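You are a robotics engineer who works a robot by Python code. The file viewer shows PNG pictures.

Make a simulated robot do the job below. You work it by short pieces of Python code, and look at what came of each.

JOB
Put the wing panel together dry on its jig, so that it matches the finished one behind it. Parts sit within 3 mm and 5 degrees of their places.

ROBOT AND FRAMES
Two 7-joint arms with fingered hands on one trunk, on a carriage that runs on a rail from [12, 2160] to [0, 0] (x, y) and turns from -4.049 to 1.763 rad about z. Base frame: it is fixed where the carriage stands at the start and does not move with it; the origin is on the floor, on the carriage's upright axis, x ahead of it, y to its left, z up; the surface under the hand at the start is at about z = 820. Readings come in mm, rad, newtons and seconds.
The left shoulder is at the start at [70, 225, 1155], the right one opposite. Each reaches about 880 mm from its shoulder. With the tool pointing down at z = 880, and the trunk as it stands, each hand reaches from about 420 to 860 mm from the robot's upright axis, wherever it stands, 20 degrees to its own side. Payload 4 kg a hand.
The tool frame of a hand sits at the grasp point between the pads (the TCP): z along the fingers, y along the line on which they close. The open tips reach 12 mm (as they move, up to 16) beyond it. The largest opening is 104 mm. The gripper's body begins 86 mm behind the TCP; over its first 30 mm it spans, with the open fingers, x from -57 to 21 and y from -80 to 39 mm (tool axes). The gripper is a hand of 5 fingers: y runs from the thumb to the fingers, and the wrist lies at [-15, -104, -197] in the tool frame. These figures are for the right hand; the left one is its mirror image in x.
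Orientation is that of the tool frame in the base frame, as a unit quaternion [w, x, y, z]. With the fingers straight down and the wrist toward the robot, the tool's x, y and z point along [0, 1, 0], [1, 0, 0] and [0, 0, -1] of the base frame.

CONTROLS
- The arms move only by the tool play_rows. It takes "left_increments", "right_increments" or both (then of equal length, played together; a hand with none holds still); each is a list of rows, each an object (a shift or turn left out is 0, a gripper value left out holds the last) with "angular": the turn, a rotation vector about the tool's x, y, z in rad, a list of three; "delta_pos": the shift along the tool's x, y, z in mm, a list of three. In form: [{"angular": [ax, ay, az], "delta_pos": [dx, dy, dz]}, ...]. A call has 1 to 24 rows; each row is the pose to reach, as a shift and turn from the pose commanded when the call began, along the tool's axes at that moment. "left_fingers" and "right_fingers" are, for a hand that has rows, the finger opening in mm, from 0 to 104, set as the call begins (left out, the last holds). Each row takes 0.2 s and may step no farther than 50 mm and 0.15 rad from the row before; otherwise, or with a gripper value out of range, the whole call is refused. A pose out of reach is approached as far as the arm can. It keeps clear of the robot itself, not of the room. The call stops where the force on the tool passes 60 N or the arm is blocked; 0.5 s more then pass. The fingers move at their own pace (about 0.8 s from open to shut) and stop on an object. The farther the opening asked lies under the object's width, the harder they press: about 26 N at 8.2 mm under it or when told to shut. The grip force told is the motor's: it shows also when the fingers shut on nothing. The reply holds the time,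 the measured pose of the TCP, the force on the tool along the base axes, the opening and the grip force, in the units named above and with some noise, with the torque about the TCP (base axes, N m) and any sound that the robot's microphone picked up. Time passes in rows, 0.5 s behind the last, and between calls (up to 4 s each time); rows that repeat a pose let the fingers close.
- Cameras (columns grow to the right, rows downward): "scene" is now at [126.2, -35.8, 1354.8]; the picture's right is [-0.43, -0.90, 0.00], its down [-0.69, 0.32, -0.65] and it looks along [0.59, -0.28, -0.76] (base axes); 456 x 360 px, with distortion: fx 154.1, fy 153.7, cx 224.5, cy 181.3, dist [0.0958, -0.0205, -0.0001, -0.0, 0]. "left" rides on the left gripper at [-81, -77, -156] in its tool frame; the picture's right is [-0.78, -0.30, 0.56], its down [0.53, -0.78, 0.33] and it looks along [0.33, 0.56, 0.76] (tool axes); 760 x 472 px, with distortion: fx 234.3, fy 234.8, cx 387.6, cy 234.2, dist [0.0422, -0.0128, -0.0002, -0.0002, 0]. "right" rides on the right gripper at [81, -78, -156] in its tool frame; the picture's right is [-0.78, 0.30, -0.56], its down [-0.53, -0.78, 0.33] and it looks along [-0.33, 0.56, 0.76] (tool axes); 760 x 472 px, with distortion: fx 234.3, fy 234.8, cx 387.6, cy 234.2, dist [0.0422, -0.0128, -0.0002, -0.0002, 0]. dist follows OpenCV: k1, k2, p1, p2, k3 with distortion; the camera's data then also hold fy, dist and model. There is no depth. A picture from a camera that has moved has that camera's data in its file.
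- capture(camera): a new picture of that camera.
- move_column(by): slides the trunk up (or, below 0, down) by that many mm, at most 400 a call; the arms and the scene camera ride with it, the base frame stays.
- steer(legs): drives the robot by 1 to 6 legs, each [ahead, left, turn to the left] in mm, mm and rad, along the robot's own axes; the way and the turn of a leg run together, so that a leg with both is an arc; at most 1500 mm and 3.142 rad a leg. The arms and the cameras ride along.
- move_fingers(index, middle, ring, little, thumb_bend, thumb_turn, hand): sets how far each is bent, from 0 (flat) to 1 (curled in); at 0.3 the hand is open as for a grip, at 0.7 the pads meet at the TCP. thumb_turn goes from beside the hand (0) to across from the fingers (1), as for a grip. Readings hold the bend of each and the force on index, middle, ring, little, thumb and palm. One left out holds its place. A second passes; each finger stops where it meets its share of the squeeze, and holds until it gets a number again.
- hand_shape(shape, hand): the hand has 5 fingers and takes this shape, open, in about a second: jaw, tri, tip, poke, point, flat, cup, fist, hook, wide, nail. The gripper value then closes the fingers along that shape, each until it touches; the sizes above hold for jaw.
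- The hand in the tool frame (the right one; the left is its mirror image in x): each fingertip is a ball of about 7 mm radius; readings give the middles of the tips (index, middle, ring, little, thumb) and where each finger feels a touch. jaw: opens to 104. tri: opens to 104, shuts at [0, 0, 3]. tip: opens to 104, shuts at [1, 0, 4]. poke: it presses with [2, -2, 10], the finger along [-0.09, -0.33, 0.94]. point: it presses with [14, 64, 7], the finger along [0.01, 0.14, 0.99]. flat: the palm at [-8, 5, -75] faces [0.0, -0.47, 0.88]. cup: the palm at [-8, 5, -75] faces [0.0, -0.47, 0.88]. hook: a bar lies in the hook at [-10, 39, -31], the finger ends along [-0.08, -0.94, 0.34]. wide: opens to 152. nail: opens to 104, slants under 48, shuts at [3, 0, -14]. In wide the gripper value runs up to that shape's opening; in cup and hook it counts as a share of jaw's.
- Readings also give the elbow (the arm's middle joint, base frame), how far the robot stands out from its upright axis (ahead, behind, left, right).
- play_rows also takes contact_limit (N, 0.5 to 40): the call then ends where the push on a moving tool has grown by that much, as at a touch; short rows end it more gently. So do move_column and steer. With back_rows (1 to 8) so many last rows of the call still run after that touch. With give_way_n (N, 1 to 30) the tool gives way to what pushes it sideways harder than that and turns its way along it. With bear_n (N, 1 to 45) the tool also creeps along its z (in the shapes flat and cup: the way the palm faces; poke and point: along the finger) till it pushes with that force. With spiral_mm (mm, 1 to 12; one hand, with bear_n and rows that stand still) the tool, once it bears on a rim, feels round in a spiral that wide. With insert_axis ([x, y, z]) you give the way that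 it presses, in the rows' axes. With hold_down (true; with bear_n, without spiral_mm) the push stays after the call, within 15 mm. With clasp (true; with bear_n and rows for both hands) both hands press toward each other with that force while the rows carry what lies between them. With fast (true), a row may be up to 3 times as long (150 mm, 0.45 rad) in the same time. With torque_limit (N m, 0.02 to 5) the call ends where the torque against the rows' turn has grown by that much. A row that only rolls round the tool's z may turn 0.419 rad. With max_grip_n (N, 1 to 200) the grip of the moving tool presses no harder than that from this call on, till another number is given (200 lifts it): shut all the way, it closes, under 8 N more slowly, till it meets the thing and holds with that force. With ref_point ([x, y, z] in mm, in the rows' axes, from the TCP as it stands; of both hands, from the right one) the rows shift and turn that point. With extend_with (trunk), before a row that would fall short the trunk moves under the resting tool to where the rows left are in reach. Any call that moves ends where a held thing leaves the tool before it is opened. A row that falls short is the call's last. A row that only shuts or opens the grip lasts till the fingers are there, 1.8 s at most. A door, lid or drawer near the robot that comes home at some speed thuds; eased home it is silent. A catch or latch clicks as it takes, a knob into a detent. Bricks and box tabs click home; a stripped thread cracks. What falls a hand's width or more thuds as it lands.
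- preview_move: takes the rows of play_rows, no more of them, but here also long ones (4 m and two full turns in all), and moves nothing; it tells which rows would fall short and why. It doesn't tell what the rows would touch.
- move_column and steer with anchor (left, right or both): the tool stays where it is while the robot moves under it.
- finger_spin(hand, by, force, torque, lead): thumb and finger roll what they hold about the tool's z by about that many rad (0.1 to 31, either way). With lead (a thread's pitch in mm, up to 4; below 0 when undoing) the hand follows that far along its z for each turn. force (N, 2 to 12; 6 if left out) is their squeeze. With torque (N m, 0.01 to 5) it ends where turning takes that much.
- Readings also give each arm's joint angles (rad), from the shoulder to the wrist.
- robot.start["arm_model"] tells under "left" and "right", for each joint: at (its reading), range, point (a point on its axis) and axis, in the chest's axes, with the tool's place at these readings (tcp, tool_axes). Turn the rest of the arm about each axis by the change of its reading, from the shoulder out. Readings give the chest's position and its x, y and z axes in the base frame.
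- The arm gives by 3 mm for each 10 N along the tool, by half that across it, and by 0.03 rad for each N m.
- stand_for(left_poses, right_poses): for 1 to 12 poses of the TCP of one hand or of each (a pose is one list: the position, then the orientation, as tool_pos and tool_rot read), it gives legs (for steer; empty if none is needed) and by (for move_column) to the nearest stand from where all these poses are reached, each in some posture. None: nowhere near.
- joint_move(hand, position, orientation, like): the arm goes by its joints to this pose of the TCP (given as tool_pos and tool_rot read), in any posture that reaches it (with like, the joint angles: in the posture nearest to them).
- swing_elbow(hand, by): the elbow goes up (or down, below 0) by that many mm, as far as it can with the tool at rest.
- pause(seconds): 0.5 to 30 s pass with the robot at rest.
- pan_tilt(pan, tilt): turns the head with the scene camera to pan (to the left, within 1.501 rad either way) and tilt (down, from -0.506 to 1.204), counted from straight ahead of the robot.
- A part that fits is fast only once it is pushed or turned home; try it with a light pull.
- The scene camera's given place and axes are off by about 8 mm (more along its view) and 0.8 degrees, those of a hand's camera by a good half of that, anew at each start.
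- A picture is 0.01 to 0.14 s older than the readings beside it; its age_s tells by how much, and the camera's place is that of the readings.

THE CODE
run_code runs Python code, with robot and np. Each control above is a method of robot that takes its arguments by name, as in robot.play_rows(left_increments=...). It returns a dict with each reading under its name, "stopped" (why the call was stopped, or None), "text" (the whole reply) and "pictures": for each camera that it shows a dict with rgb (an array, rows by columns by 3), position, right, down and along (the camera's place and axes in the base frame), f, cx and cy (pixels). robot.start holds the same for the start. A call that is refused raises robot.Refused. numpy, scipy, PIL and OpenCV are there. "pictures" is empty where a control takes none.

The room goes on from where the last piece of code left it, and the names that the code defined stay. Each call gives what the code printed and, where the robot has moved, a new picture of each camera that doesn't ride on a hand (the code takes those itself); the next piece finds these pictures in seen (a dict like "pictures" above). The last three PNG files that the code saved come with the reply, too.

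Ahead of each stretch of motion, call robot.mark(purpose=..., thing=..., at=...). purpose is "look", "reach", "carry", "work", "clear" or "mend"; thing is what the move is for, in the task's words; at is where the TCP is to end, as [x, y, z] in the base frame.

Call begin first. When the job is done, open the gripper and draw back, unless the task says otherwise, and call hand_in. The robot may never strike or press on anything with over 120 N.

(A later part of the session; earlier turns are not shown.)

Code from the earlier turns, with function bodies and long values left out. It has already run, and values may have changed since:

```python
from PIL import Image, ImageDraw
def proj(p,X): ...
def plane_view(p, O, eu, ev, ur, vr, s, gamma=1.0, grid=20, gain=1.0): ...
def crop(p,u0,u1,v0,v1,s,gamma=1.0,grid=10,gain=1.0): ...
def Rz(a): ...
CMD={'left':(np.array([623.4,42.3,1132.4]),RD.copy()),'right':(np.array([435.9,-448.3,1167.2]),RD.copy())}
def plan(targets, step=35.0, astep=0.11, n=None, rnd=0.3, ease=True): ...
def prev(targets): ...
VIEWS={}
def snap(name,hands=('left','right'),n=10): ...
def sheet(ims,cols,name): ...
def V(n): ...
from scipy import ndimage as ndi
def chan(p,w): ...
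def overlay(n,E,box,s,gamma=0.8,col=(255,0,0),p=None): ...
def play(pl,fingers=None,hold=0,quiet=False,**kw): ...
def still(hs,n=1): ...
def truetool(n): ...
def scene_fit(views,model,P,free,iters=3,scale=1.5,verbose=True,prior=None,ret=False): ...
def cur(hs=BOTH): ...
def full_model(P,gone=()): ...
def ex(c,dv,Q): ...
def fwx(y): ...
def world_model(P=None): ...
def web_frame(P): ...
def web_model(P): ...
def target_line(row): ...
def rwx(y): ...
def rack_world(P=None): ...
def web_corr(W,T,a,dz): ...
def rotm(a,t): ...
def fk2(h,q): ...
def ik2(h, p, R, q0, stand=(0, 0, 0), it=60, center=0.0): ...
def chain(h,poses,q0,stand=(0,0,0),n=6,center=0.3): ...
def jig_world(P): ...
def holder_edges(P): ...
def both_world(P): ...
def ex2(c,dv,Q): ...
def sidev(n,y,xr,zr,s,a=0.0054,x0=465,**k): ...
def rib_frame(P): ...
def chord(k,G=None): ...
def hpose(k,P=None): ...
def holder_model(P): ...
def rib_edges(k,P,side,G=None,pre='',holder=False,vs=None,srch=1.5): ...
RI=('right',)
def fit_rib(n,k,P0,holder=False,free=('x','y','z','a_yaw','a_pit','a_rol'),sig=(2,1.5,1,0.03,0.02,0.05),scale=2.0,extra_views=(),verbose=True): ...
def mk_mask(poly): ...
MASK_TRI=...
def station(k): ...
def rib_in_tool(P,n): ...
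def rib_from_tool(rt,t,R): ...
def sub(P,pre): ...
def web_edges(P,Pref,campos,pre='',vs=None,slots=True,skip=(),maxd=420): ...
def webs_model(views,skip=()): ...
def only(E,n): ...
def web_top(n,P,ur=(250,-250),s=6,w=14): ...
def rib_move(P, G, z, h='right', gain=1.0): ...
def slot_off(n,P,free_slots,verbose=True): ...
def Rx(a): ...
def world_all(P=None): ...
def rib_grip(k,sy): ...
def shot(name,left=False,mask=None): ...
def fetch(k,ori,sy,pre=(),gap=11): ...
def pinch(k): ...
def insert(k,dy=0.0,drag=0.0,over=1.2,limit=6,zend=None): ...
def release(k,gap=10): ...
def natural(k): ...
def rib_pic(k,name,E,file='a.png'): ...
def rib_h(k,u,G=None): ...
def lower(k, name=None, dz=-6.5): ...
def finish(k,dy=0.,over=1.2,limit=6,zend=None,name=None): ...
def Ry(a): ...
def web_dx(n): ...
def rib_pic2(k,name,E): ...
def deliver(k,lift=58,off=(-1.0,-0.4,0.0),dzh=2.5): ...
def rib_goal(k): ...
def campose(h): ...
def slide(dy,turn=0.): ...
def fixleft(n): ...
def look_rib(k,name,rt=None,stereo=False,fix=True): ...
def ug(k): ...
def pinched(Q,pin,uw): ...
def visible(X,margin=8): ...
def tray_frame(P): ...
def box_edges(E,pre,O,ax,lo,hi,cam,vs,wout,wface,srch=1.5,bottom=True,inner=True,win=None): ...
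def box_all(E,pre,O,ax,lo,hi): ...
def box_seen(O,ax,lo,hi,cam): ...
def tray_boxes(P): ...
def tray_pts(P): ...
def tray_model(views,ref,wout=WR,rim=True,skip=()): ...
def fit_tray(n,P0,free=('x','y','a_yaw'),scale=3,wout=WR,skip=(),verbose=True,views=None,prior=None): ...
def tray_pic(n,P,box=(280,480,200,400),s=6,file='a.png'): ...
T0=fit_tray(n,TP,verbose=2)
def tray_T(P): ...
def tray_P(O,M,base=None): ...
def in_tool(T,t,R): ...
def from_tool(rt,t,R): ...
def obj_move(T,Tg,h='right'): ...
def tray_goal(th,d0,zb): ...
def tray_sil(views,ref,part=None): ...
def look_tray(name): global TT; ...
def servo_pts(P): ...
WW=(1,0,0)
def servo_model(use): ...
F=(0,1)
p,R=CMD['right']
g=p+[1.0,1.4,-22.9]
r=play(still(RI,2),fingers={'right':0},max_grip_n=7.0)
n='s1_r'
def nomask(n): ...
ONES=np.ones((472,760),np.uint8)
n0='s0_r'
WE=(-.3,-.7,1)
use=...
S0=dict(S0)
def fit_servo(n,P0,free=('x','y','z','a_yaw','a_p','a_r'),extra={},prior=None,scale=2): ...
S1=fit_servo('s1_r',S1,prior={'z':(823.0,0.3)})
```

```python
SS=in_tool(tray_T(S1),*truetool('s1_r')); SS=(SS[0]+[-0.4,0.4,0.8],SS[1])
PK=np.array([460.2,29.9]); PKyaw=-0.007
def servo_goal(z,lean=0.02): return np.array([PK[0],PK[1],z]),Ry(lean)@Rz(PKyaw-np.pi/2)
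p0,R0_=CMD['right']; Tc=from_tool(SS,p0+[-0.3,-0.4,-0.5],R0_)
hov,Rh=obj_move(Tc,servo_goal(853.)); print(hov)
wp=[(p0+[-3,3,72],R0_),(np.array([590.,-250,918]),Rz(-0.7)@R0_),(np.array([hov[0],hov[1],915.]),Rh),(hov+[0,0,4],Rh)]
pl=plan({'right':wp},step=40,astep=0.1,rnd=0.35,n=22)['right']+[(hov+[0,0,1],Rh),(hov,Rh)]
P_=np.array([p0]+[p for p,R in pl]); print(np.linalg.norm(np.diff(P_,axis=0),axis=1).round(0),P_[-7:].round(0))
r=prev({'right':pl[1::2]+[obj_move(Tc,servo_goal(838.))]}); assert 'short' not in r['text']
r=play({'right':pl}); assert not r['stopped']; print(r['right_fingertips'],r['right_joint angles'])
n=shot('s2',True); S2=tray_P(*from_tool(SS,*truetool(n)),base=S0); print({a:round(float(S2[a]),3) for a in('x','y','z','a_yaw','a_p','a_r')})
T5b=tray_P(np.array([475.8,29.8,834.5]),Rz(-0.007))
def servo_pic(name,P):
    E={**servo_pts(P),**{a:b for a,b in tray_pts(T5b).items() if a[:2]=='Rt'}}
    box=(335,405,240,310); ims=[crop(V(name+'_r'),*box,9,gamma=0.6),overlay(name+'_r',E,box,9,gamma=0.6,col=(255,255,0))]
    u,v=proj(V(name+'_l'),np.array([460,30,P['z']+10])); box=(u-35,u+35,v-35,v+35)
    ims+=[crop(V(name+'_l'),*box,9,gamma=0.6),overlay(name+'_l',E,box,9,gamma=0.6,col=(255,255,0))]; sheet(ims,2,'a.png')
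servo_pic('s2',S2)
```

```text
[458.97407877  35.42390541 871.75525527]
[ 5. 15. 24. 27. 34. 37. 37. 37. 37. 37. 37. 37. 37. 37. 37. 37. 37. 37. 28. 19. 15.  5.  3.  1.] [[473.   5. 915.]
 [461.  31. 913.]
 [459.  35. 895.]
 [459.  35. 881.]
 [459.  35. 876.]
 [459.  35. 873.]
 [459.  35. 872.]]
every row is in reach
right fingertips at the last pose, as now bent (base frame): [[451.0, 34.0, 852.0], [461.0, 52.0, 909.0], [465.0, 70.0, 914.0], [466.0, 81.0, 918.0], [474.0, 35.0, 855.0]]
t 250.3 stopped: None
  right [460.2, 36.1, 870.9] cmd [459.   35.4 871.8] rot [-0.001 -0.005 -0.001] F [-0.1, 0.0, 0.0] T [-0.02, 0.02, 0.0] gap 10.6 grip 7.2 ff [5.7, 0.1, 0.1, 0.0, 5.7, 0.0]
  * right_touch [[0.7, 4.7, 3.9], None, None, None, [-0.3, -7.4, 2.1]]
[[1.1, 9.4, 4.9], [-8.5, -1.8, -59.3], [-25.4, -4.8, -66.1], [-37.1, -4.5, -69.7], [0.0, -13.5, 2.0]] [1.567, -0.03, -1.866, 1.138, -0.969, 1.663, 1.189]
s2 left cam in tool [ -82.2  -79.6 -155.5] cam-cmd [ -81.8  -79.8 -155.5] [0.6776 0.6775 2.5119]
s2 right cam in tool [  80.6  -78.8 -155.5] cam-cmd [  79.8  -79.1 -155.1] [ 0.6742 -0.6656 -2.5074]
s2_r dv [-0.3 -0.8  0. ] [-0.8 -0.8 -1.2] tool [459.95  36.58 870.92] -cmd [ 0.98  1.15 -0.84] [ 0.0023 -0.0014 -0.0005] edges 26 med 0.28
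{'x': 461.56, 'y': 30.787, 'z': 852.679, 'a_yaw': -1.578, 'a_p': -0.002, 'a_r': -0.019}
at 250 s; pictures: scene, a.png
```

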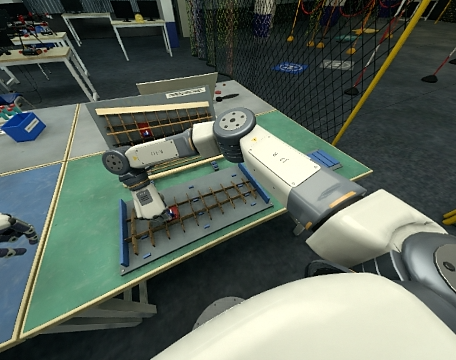

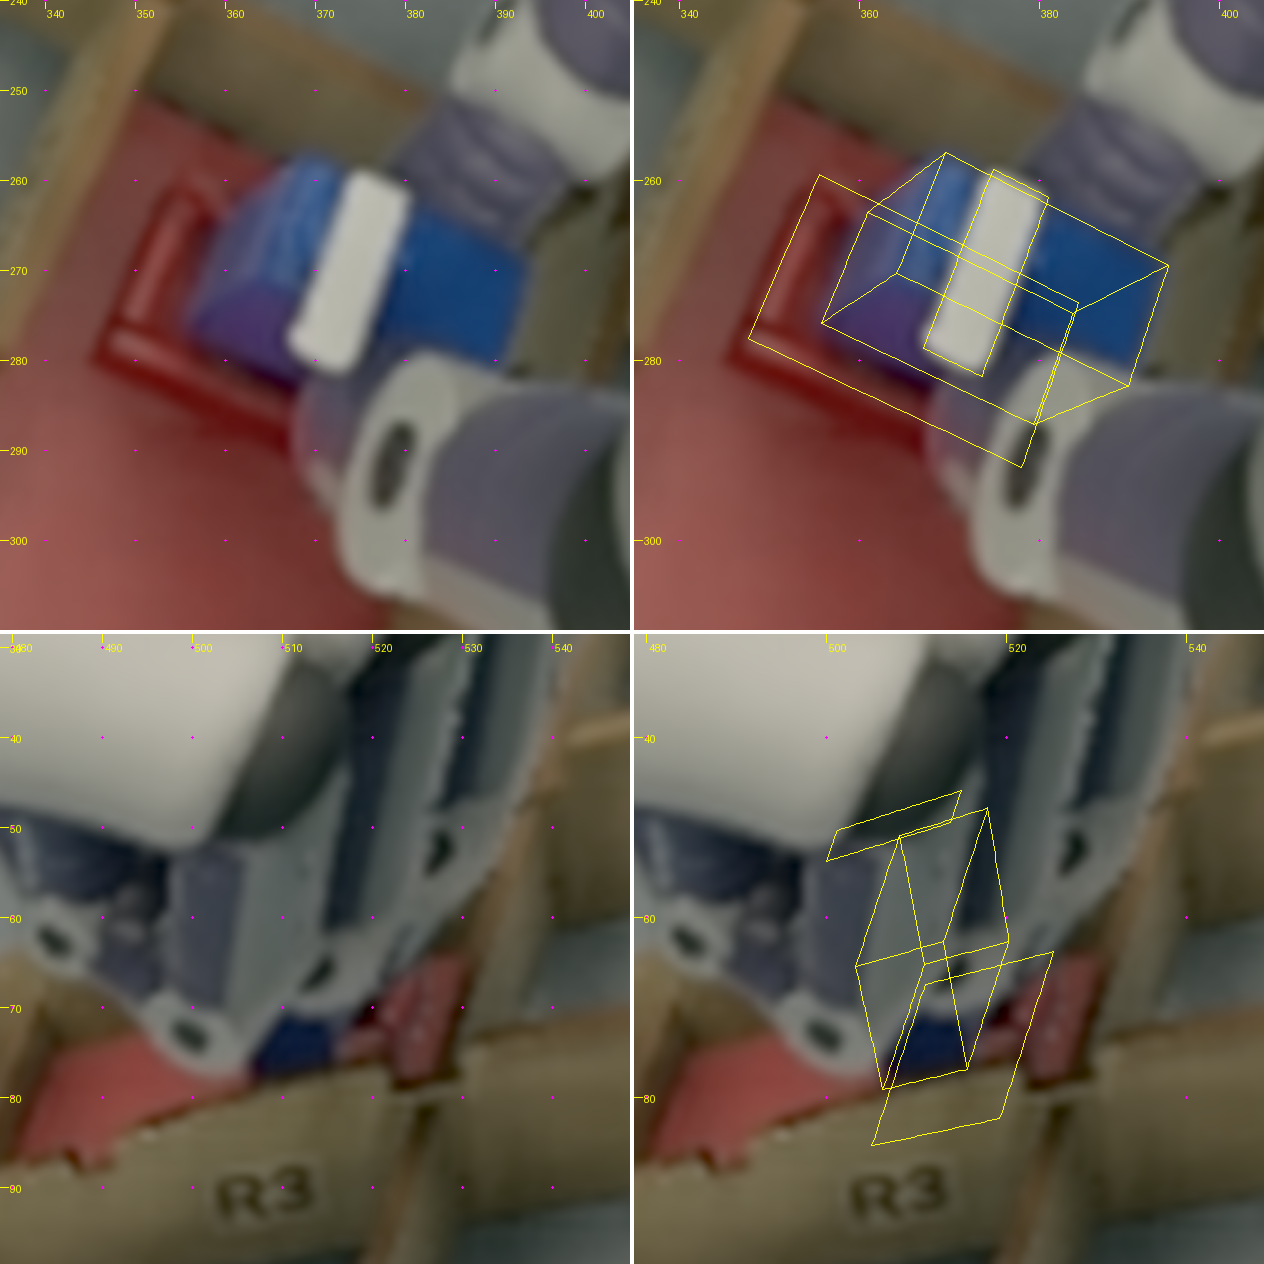

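```python
VIEWS['s2_r']['free']=ONES
def prof(n,O,d,along,rng,span,w=(1,0,0)):
    s=np.arange(rng[0],rng[1],0.1); t=np.linspace(span[0],span[1],15)
    uv=proj(V(n),O+s[:,None,None]*d+t[None,:,None]*along)
    return s,ndi.map_coordinates(chan(VIEWS[n],w),[uv[...,1],uv[...,0]],order=3,prefilter=False).mean(1)
def rim_marks(n,P):
    O,e1,e2,e3=tray_frame(P); C=O+e1*P['pc']; out=[]
    s,I=prof(n,C+e3*11,e1,e2,(5.5,10.5),(-11,-5)); out.append(s[I.argmax()])
    s,I=prof(n,C+e3*2.3,e1,e2,(6.5,11.5),(-11,-5)); out.append(s[np.gradient(I).argmax()])
    s,I=prof(n,C+e3*11,e2,e1,(-16,-11),(-4,4)); out.append(s[I.argmax()])
    s,I=prof(n,C+e3*2.3,e2,e1,(-17,-12),(-4,4)); out.append(s[np.gradient(I).argmin()])
    print(n,'rear ridge, rear foot, side ridge, side foot',np.round(out,1))
VIEWS['t0_r']['free']=MASK_TRI
T0b=dict(T0,br=0.3); scene_fit(['t0_r'],tray_sil(['t0_r'],T0),T0b,['x','y','a_yaw','z'],iters=3,scale=1.5)
rim_marks('t0_r',T0b); rim_marks('t5_r',T5b); rim_marks('s2_r',T5b)
ex={('s2_r','Bb01'):((-1,0,1),F),('s2_r','Bb11'):((-.5,0,1),(0.62,1)),('s2_r','Bv1-1'):((-1,0,1),F)}
S2b=fit_servo('s2_r',S2,free=('x','y','a_yaw','a_p','a_r'),extra=ex,scale=1.3)
```

```text
{'x': (635.93, 0.15), 'y': (-620.52, 0.1), 'a_yaw': (1.373, 0.0038), 'z': (823.27, 0.37)}
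t0_r rear ridge, rear foot, side ridge, side foot [  7.8   8.8 -14.1 -15. ]
t5_r rear ridge, rear foot, side ridge, side foot [  8.2   9.5 -13.4 -15. ]
s2_r rear ridge, rear foot, side ridge, side foot [  8.6   9.5 -13.9 -15. ]
{'x': (462.11, 0.11), 'y': (30.34, 0.11), 'a_yaw': (-1.5545, 0.0089), 'a_p': (0.0032, 0.0045), 'a_r': (0.0053, 0.0059)}
   s2_rBb01 s2_r:-0.07
   s2_rBb11 s2_r:0.00
   s2_rBt0-1 s2_r:-0.36
   s2_rBv1-1 s2_r:0.07
   s2_rBt01 s2_r:0.78
   s2_rBt1-1 s2_r:-0.07
   s2_rHt0-1 s2_r:0.01
   s2_rHt01 s2_r:-0.03
   s2_rHt1-1 s2_r:0.01
   s2_rHt11 s2_r:-0.00
at 250 s; pictures: none, as the robot has not moved
```

```python
p,R=CMD['right']; R2=Rz(-0.01)@R
rows=[(p+[-1.0,-0.6,-dz],R2) for dz in(1.5,4.5,7,9.3,11.3)]
r=play({'right':rows},contact_limit=3.5)
n=shot('s3',True); S3=tray_P(*from_tool(SS,*truetool(n)),base=S0); print({a:round(float(S3[a]),3) for a in('x','y','z','a_yaw','a_p','a_r')})
T5b['x']+=0.6; servo_pic('s3',S3)
```

```text
t 251.6 stopped: None
  right [460.9, 34.4, 860.8] cmd [458.   34.8 860.5] rot [-0.001 -0.006 -0.002] F [-0.7, 0.3, 0.8] T [0.01, -0.01, 0.01] gap 10.6 grip 7.5 ff [6.7, 0.0, 0.1, 0.0, 5.8, 0.0]
  * right_touch [[1.2, 5.4, 3.3], None, None, None, [0.4, -7.0, 2.2]]
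s3 left cam in tool [ -81.9  -79.3 -155.8] cam-cmd [ -81.5  -79.8 -156. ] [0.6806 0.6772 2.5107]
s3 right cam in tool [  82.2  -77.2 -155.5] cam-cmd [  82.7  -79.1 -156.1] [ 0.6721 -0.6673 -2.5075]
s3_r dv [ 1.3 -0.1  0.6] [-0.5 -0.9  0.3] tool [458.48  34.87 860.94] -cmd [0.5  0.05 0.48] [ 0.0015 -0.0011  0.001 ] edges 24 med 0.26
{'x': 460.032, 'y': 29.053, 'z': 842.701, 'a_yaw': -1.587, 'a_p': -0.001, 'a_r': -0.019}
at 252 s; pictures: scene, a.png
```

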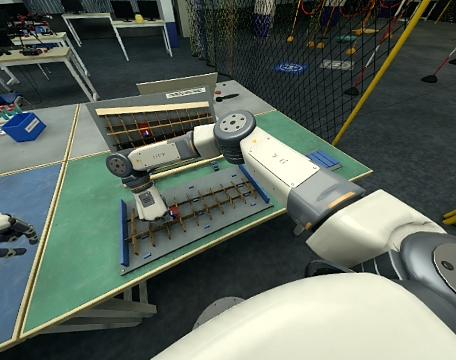

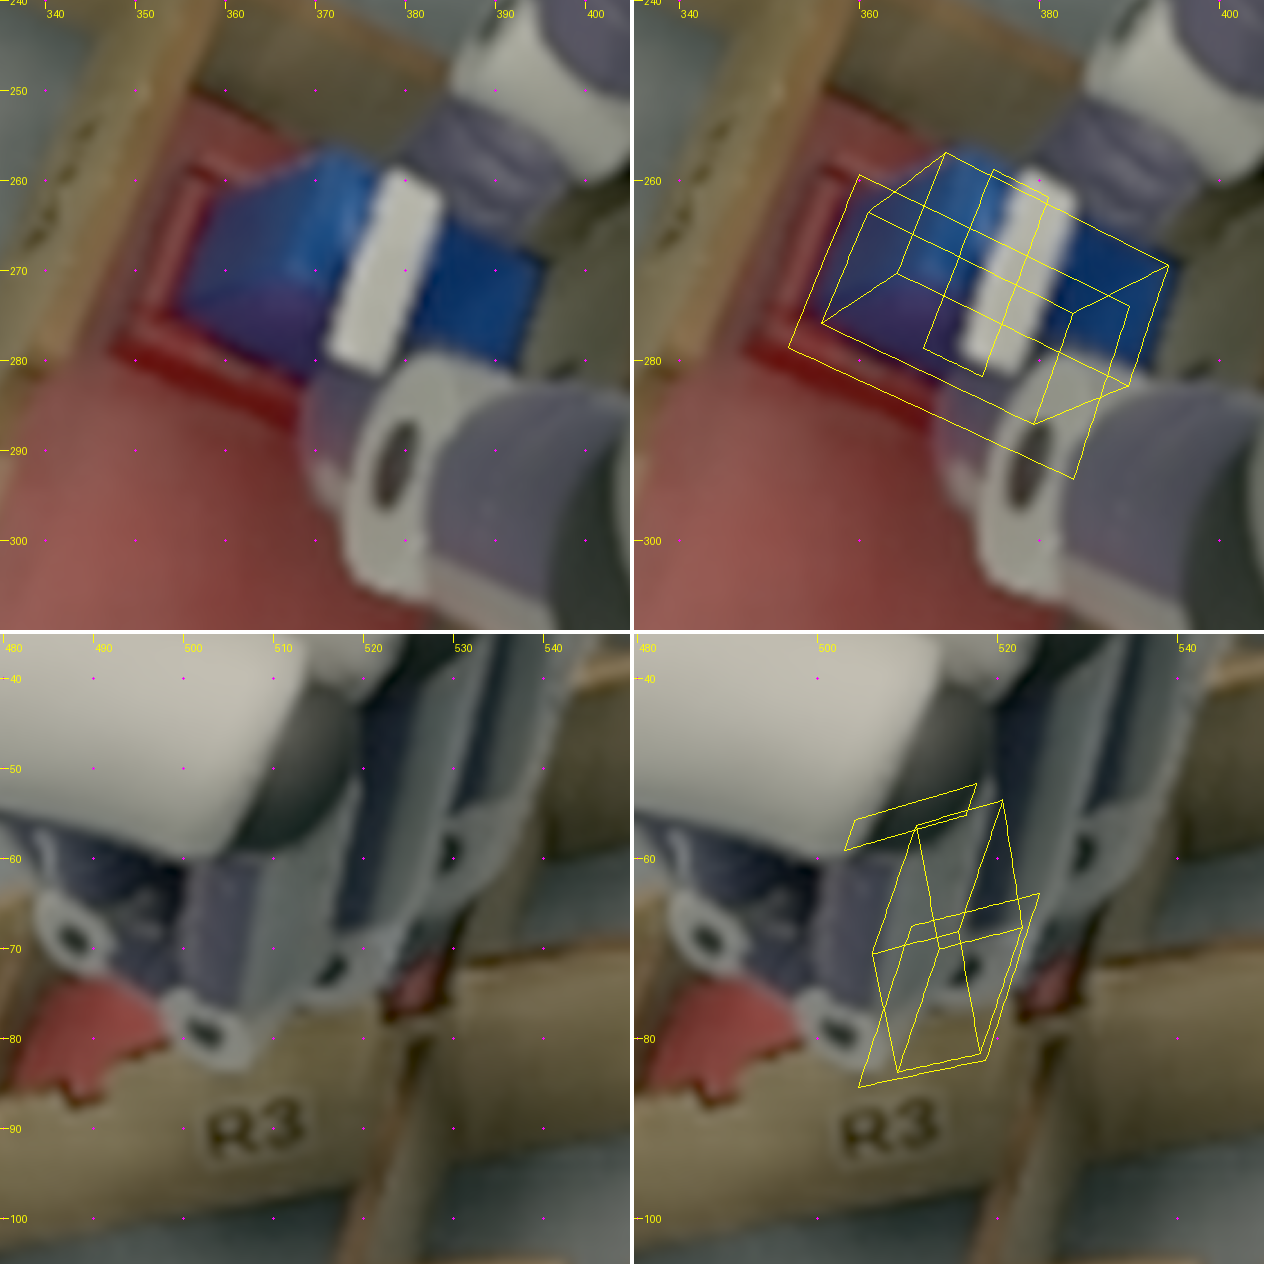

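```python
n='s3_r'; VIEWS[n]['free']=ONES; rim_marks(n,T5b)
t,R=truetool(n); pin=t+R@np.array([0.6,-1.5,3.2]); O,M=tray_T(S3)
ex={(n,'Bb01'):((-1,0,1),F),(n,'Bb11'):((-.5,0,1),(0.62,1)),(n,'Bv1-1'):((-1,0,1),F),(n,'Bt01'):None}
for a in(0.14,0.2):
    Rw=Rx(-a); Q=tray_P(pin+Rw@(O-pin),Rw@M,base=S0); print({k:round(float(Q[k]),3) for k in('x','y','z','a_yaw','a_p','a_r')})
    S3b=fit_servo(n,Q,free=('x','y','a_yaw','a_p','a_r'),extra=ex,scale=1.6)
O2,M2=tray_T(S3b); print('horn end',O2+M2[:,0]*11.2,'other end',O2-M2[:,0]*11.2,'pin in servo',M.T@(pin-O),M2.T@(pin-O2))
servo_pic('s3',S3b)
```

```text
s3_r rear ridge, rear foot, side ridge, side foot [  7.8   8.7 -16.  -13.8]
{'x': 460.032, 'y': 26.968, 'z': 843.503, 'a_yaw': -1.587, 'a_p': 0.139, 'a_r': -0.017}
{'x': (460.32, 0.12), 'y': (26.31, 0.12), 'a_yaw': (-1.5731, 0.0127), 'a_p': (0.1771, 0.0063), 'a_r': (0.018, 0.007)}
   s3_rBb01 s3_r:-0.09
   s3_rBb11 s3_r:0.00
   s3_rBt0-1 s3_r:-0.73
   s3_rBv1-1 s3_r:0.11
   s3_rBt1-1 s3_r:-0.06
   s3_rHt0-1 s3_r:-0.16
   s3_rHt01 s3_r:-0.27
   s3_rHt1-1 s3_r:-0.16
   s3_rHt11 s3_r:-0.10
{'x': 460.032, 'y': 26.113, 'z': 843.935, 'a_yaw': -1.587, 'a_p': 0.201, 'a_r': -0.016}
{'x': (460.48, 0.12), 'y': (26.24, 0.13), 'a_yaw': (-1.5764, 0.0125), 'a_p': (0.1757, 0.0062), 'a_r': (0.0178, 0.0069)}
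   s3_rBb01 s3_r:-0.10
   s3_rBb11 s3_r:0.01
   s3_rBt0-1 s3_r:-0.64
   s3_rBv1-1 s3_r:0.12
   s3_rBt1-1 s3_r:-0.05
   s3_rHt0-1 s3_r:-0.13
   s3_rHt01 s3_r:-0.28
   s3_rHt1-1 s3_r:-0.13
   s3_rHt11 s3_r:-0.07
horn end [460.42163645  15.21012497 845.87327238] other end [460.5446511   37.27180582 841.99679127] pin in servo [-4.70440855 -0.26289245 15.25802802] [-4.95031102 -0.12740867 15.12170676]
at 252 s; pictures: a.png
```

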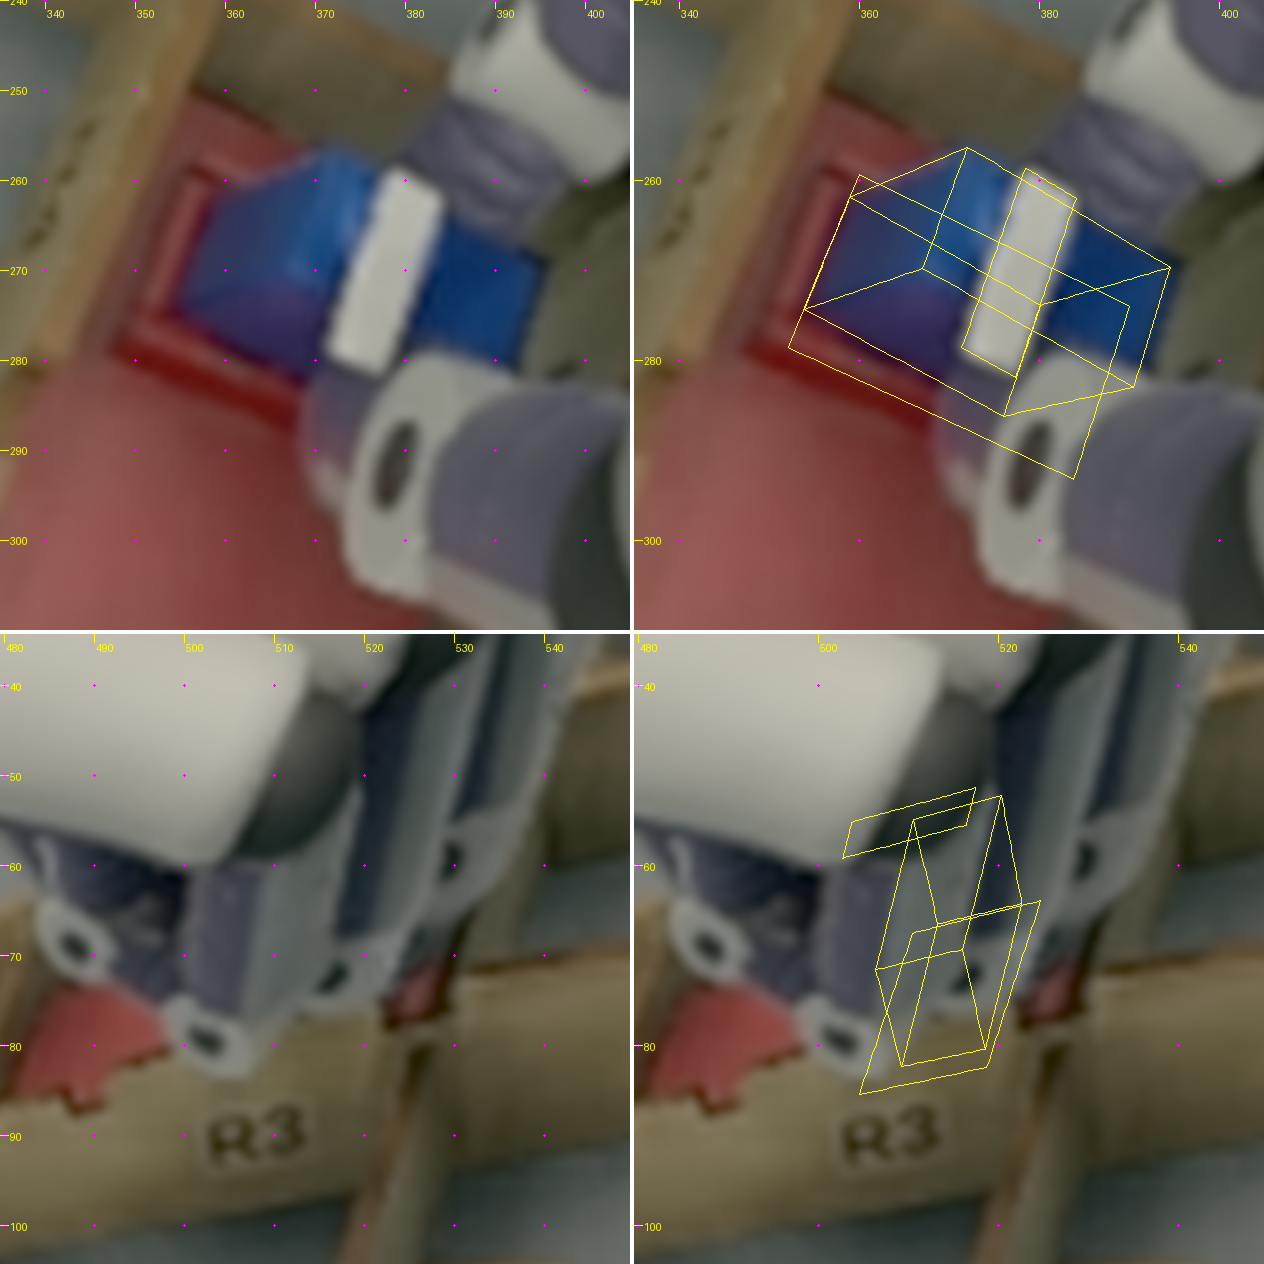

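```python
T5c=dict(T5b,y=T5b['y']-2.2,x=T5b['x']-0.2); rim_marks(n,T5c)
O,e1,e2,e3=tray_frame(T5c); print('pocket',O+e1*(T5c['pc']-0.2))
PK=np.array([460.7,27.9]); T5b=T5c
T=tray_T(S3b); SS=in_tool(T,*truetool(n))
robot.mark(purpose='mend',thing='servo',at=[459.,33.,862.])
a=obj_move(T,servo_goal(847.0,0.0)); p,R=CMD['right']; print(a[0]-p)
pl=plan({'right':[a]},n=3,ease=False)['right']; pl=[(p+[0,0.3,2.2],R)]+[(np.array([q[0],q[1],max(q[2],p[2]+3)]),Rq) for q,Rq in pl]
r=play({'right':pl}); assert not r['stopped']
n=shot('s4',True); S4=tray_P(*from_tool(SS,*truetool(n)),base=S0); print({a:round(float(S4[a]),3) for a in('x','y','z','a_yaw','a_p','a_r')})
ex={(n,'Bb01'):((-1,0,1),F),(n,'Bb11'):((-.5,0,1),(0.62,1)),(n,'Bv1-1'):((-1,0,1),F),(n,'Bt01'):None}
S4b=fit_servo(n,S4,free=('x','y','a_yaw','a_p','a_r'),extra=ex,scale=1.4); rim_marks(n,T5b); servo_pic('s4',S4b)
```

```text
s3_r rear ridge, rear foot, side ridge, side foot [  8.    8.8 -14.3 -12.1]
pocket [460.67655995  27.70866586 834.5       ]
[ 0.5198849  -1.32774147  4.34071062]
t 252.9 stopped: None
  right [461.3, 32.3, 865.1] cmd [458.5  33.5 864.8] rot [ 0.003 -0.002 -0.001] F [0.9, 0.6, -0.8] T [0.0, 0.03, 0.01] gap 9.3 grip 6.5 ff [6.1, 0.0, 0.1, 0.1, 6.0, 0.0]
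  * right_touch [[0.9, 5.0, 4.6], None, None, None, [0.1, -8.1, 1.7]]
s4 left cam in tool [ -81.7  -79.3 -155.8] cam-cmd [ -81.4  -79.5 -155.9] [0.6804 0.6767 2.5109]
s4 right cam in tool [  80.1  -76.1 -154.5] cam-cmd [  81.7  -78.6 -154.6] [ 0.6751 -0.6694 -2.5092]
s4_r dv [ 0.  -0.3 -0.8] [-1.2 -1.6  0.7] tool [459.21  33.23 864.42] -cmd [ 0.72 -0.27 -0.37] [ 0.003   0.0017 -0.0014] edges 23 med 0.27
{'x': 460.839, 'y': 27.696, 'z': 846.138, 'a_yaw': -1.58, 'a_p': -0.001, 'a_r': -0.003}
{'x': (460.97, 0.1), 'y': (29.45, 0.19), 'a_yaw': (-1.6029, 0.0079), 'a_p': (-0.1546, 0.0068), 'a_r': (-0.032, 0.0043)}
   s4_rBb01 s4_r:-0.29
   s4_rBb11 s4_r:0.00
   s4_rBt0-1 s4_r:-0.21
   s4_rBv1-1 s4_r:0.10
   s4_rBt1-1 s4_r:-0.04
   s4_rHt0-1 s4_r:0.04
   s4_rHt01 s4_r:-0.08
   s4_rHt1-1 s4_r:-0.01
   s4_rHt11 s4_r:-0.00
s4_r rear ridge, rear foot, side ridge, side foot [  8.3  11.  -16.  -12.7]
at 253 s; pictures: scene, a.png
```

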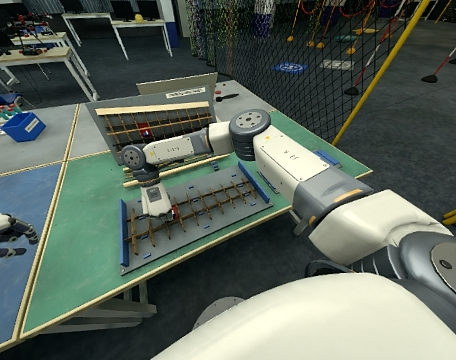

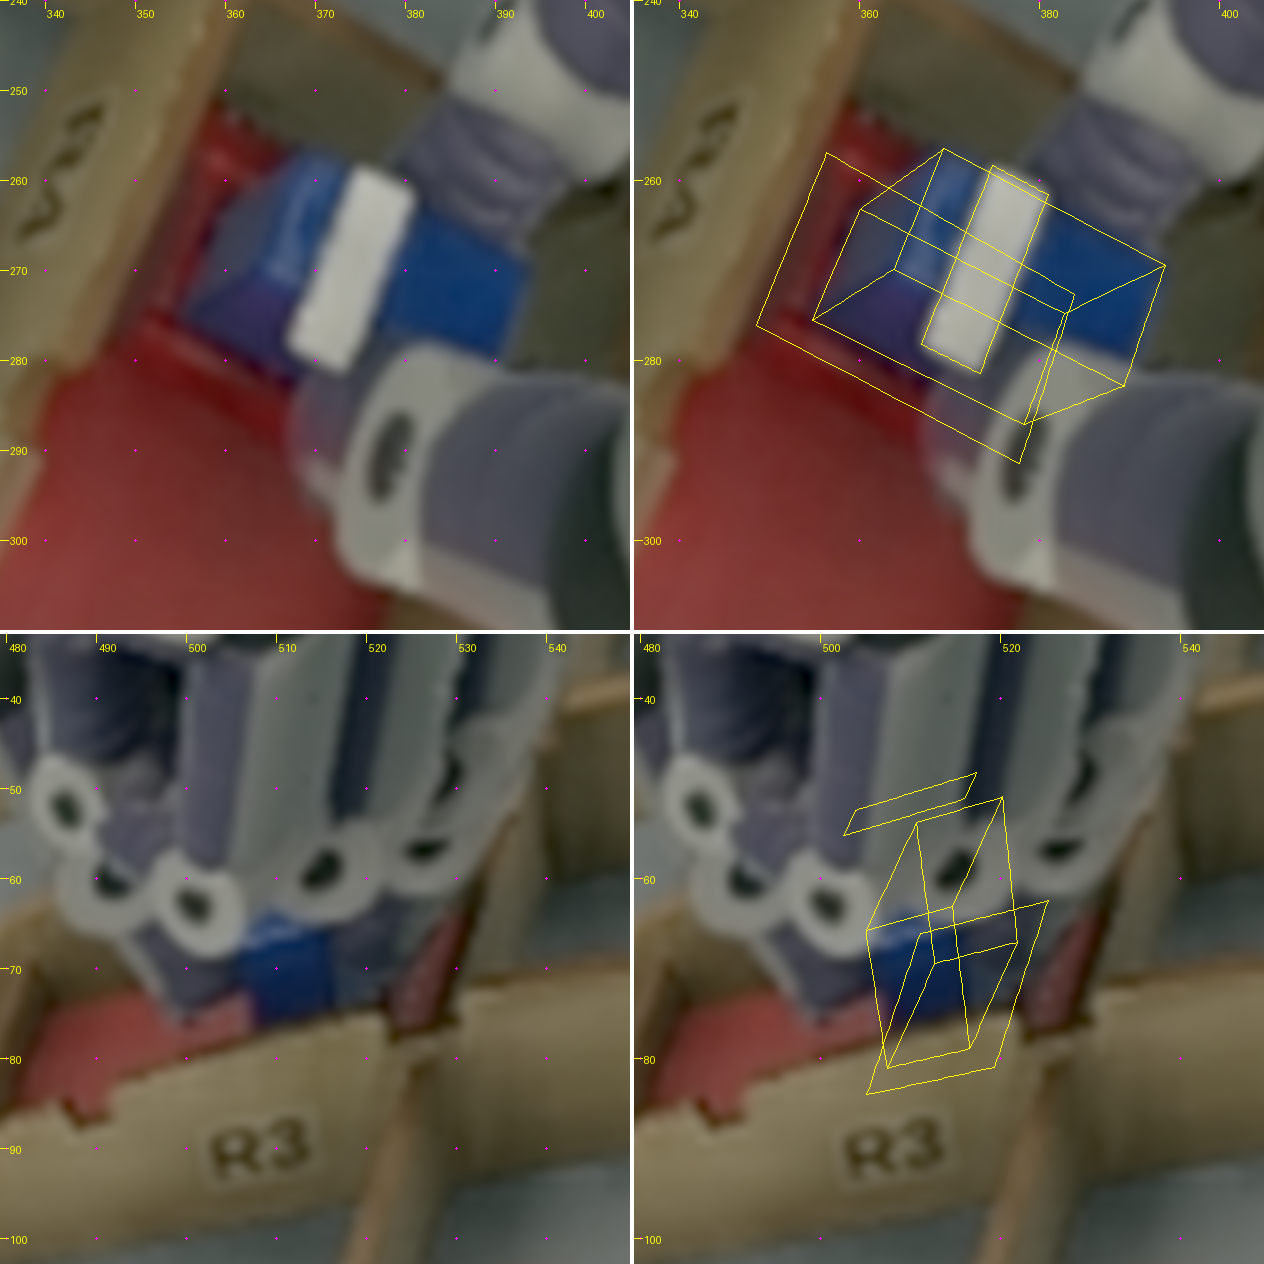

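```python
ims=[]
T5b=tray_P(np.array([476.2,29.8,834.5]),Rz(-0.007))
for n_,P_ in(('s2_r',T5b),('s3_r',T5b),('s4_r',T5b)):
    O,e1,e2,e3=tray_frame(P_); C=O+e1*P_['pc']
    for h in(11.,2.3):
        im=plane_view(V(n_),C+e3*h,e2,e1,(6,-26),(-22,22),12,gamma=0.6,grid=2); ImageDraw.Draw(im).text((100,30),f'{n_} h={h}'); ims.append(im)
sheet(ims[0::2]+ims[1::2],3,'a.png'); rim_marks('s4_r',T5b)
sheet([crop(V('s2_r'),310,430,230,350,5,gamma=0.6),crop(V('s4_r'),310,430,230,350,5,gamma=0.6)],2,'b.png')
```

```text
s4_r rear ridge, rear foot, side ridge, side foot [  8.3  11.4 -14.2 -14.9]
at 253 s; pictures: a.png, b.png
```

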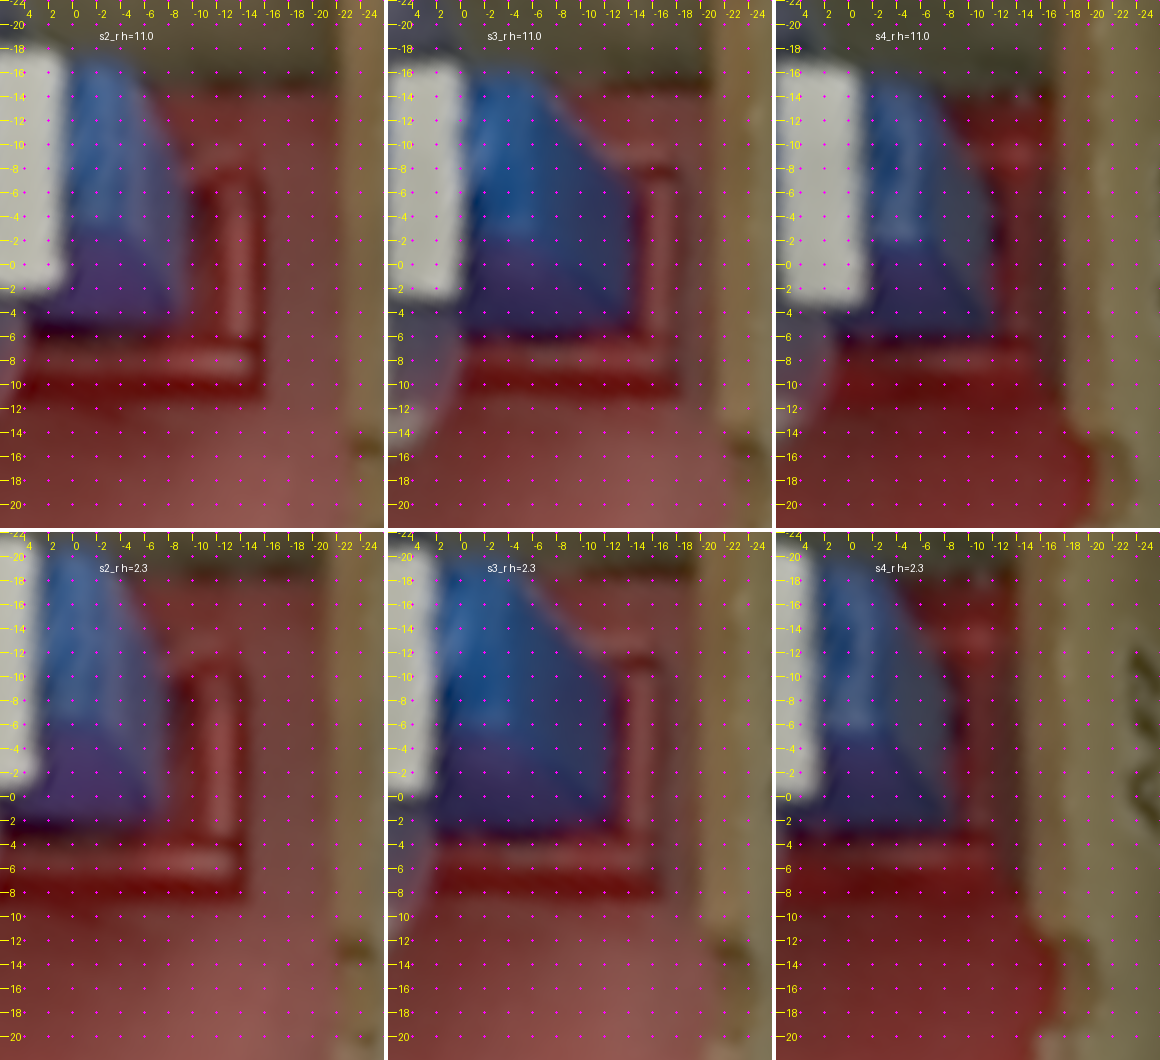

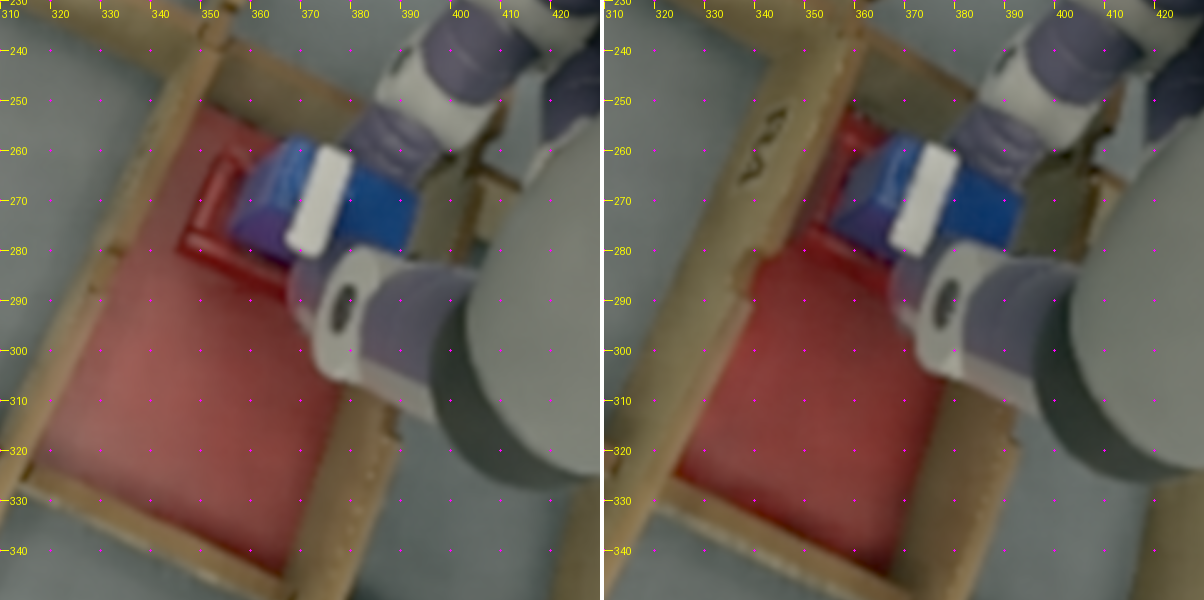

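```python
PK=np.array([460.8,29.4]); T=tray_T(S4b); SS=in_tool(T,*truetool('s4_r'))
a=obj_move(T,servo_goal(845.0,0.015)); p,R=CMD['right']; print(a[0]-p)
r=play(plan({'right':[a]},n=3,ease=False)); assert not r['stopped']
def look_servo(name):
    n=shot(name,True); S=tray_P(*from_tool(SS,*truetool(n)),base=S0); print({a:round(float(S[a]),3) for a in('x','y','z','a_yaw','a_p','a_r')})
    ex={(n,'Bb01'):None,(n,'Bb11'):None,(n,'Bv1-1'):((-1,0,1),(0.3,1)),(n,'Bt01'):None}
    Sb=fit_servo(n,S,free=('x','y','a_yaw','a_p'),extra=ex,scale=1.4); rim_marks(n,T5b); servo_pic(name,Sb); return S,Sb
S5,S5b=look_servo('s5')
```

```text
[-0.54330377  2.69371994 -2.00879868]
t 254.1 stopped: None
  right [458.6, 36.8, 863.9] cmd [458.   36.2 862.8] rot [-0.    -0.004  0.004] F [0.0, 0.1, -0.3] T [0.01, 0.01, -0.03] gap 9.3 grip 6.8 ff [6.1, 0.0, 0.0, 0.0, 6.1, 0.0]
  * right_touch [[1.6, 5.1, 3.8], None, None, None, [0.6, -6.8, 2.8]]
s5 left cam in tool [ -81.8  -79.2 -155.9] cam-cmd [ -81.4  -79.4 -156. ] [0.6803 0.6769 2.5106]
s5 right cam in tool [  80.5  -76.9 -154.4] cam-cmd [  79.8  -77.2 -155.9] [ 0.6705 -0.6651 -2.5063]
s5_r dv [-0.1  0.  -0.6] [-2.8 -1.  -1. ] tool [457.5   37.33 862.83] -cmd [-0.45  1.14  0.04] [ 0.     -0.0005  0.0028] edges 21 med 0.23
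{'x': 459.684, 'y': 30.799, 'z': 845.388, 'a_yaw': -1.573, 'a_p': 0.003, 'a_r': -0.013}
{'x': (459.66, 0.06), 'y': (31.17, 0.22), 'a_yaw': (-1.5786, 0.0087), 'a_p': (-0.0111, 0.0088)}
   s5_rBt0-1 s5_r:0.05
   s5_rBv1-1 s5_r:0.11
   s5_rBt1-1 s5_r:0.00
   s5_rHt0-1 s5_r:-0.02
   s5_rHt01 s5_r:-0.02
   s5_rHt1-1 s5_r:0.02
   s5_rHt11 s5_r:0.17
s5_r rear ridge, rear foot, side ridge, side foot [  7.    7.9 -13.1 -14.2]
at 254 s; pictures: scene, a.png
```

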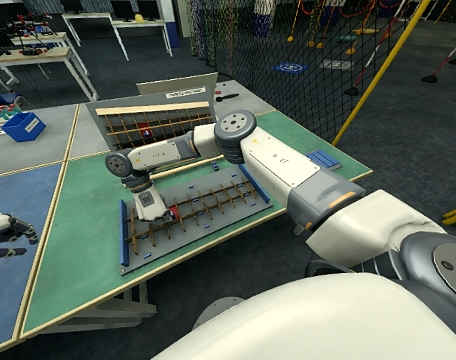

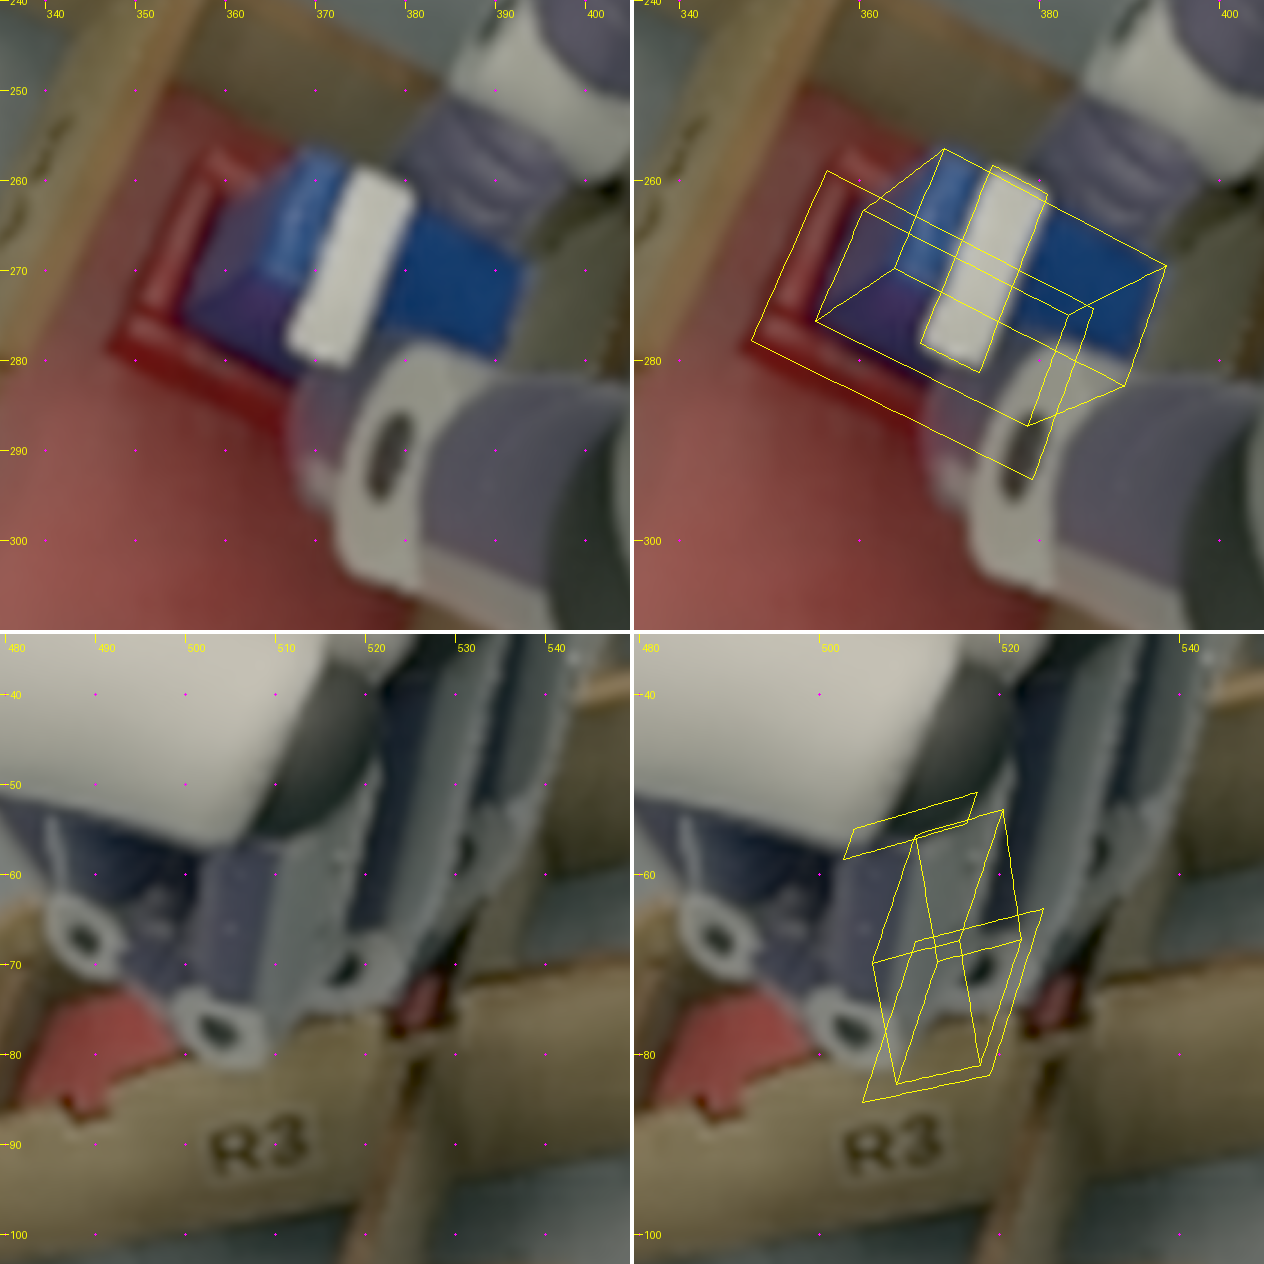

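```python
robot.mark(purpose='carry',thing='servo',at=[458.5,35.5,858.5])
p,R=CMD['right']
r=play({'right':[(p+[0.3,-0.3,-1.8],R),(p+[0.6,-0.6,-3.4],R),(p+[0.7,-0.7,-4.6],R)]},contact_limit=3.5)
S6,S6b=look_servo('s6')
```

```text
t 255.1 stopped: None
  right [460.8, 34.8, 857.6] cmd [458.7  35.5 858.2] rot [-0.    -0.004  0.004] F [-0.7, 0.3, -0.3] T [0.0, 0.0, -0.01] gap 10.4 grip 6.6 ff [6.0, 0.0, 0.0, 0.0, 5.9, 0.1]
  * right_touch [[0.7, 5.4, 4.2], None, None, None, [-0.9, -6.9, 2.4]]
s6 left cam in tool [ -81.8  -79.2 -155.9] cam-cmd [ -81.4  -79.4 -155.9] [0.6802 0.6767 2.5109]
s6 right cam in tool [  79.9  -77.7 -155.6] cam-cmd [  80.2  -79.3 -155.2] [ 0.6711 -0.6668 -2.5071]
s6_r dv [-0.4 -0.9  0.1] [-1.2 -1.   0.7] tool [459.53  35.75 857.41] -cmd [ 0.88  0.26 -0.78] [ 0.0012 -0.001   0.0024] edges 22 med 0.25
{'x': 461.722, 'y': 29.237, 'z': 839.96, 'a_yaw': -1.574, 'a_p': 0.002, 'a_r': -0.012}
{'x': (461.07, 0.07), 'y': (30.26, 0.22), 'a_yaw': (-1.5956, 0.0089), 'a_p': (-0.0288, 0.0089)}
   s6_rBt0-1 s6_r:-0.02
   s6_rBv1-1 s6_r:0.03
   s6_rBt1-1 s6_r:0.07
   s6_rHt0-1 s6_r:0.04
   s6_rHt01 s6_r:-0.01
   s6_rHt1-1 s6_r:-0.06
   s6_rHt11 s6_r:0.09
s6_r rear ridge, rear foot, side ridge, side foot [  8.1   8.7 -13.5 -14.5]
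at 255 s; pictures: scene, a.png
```

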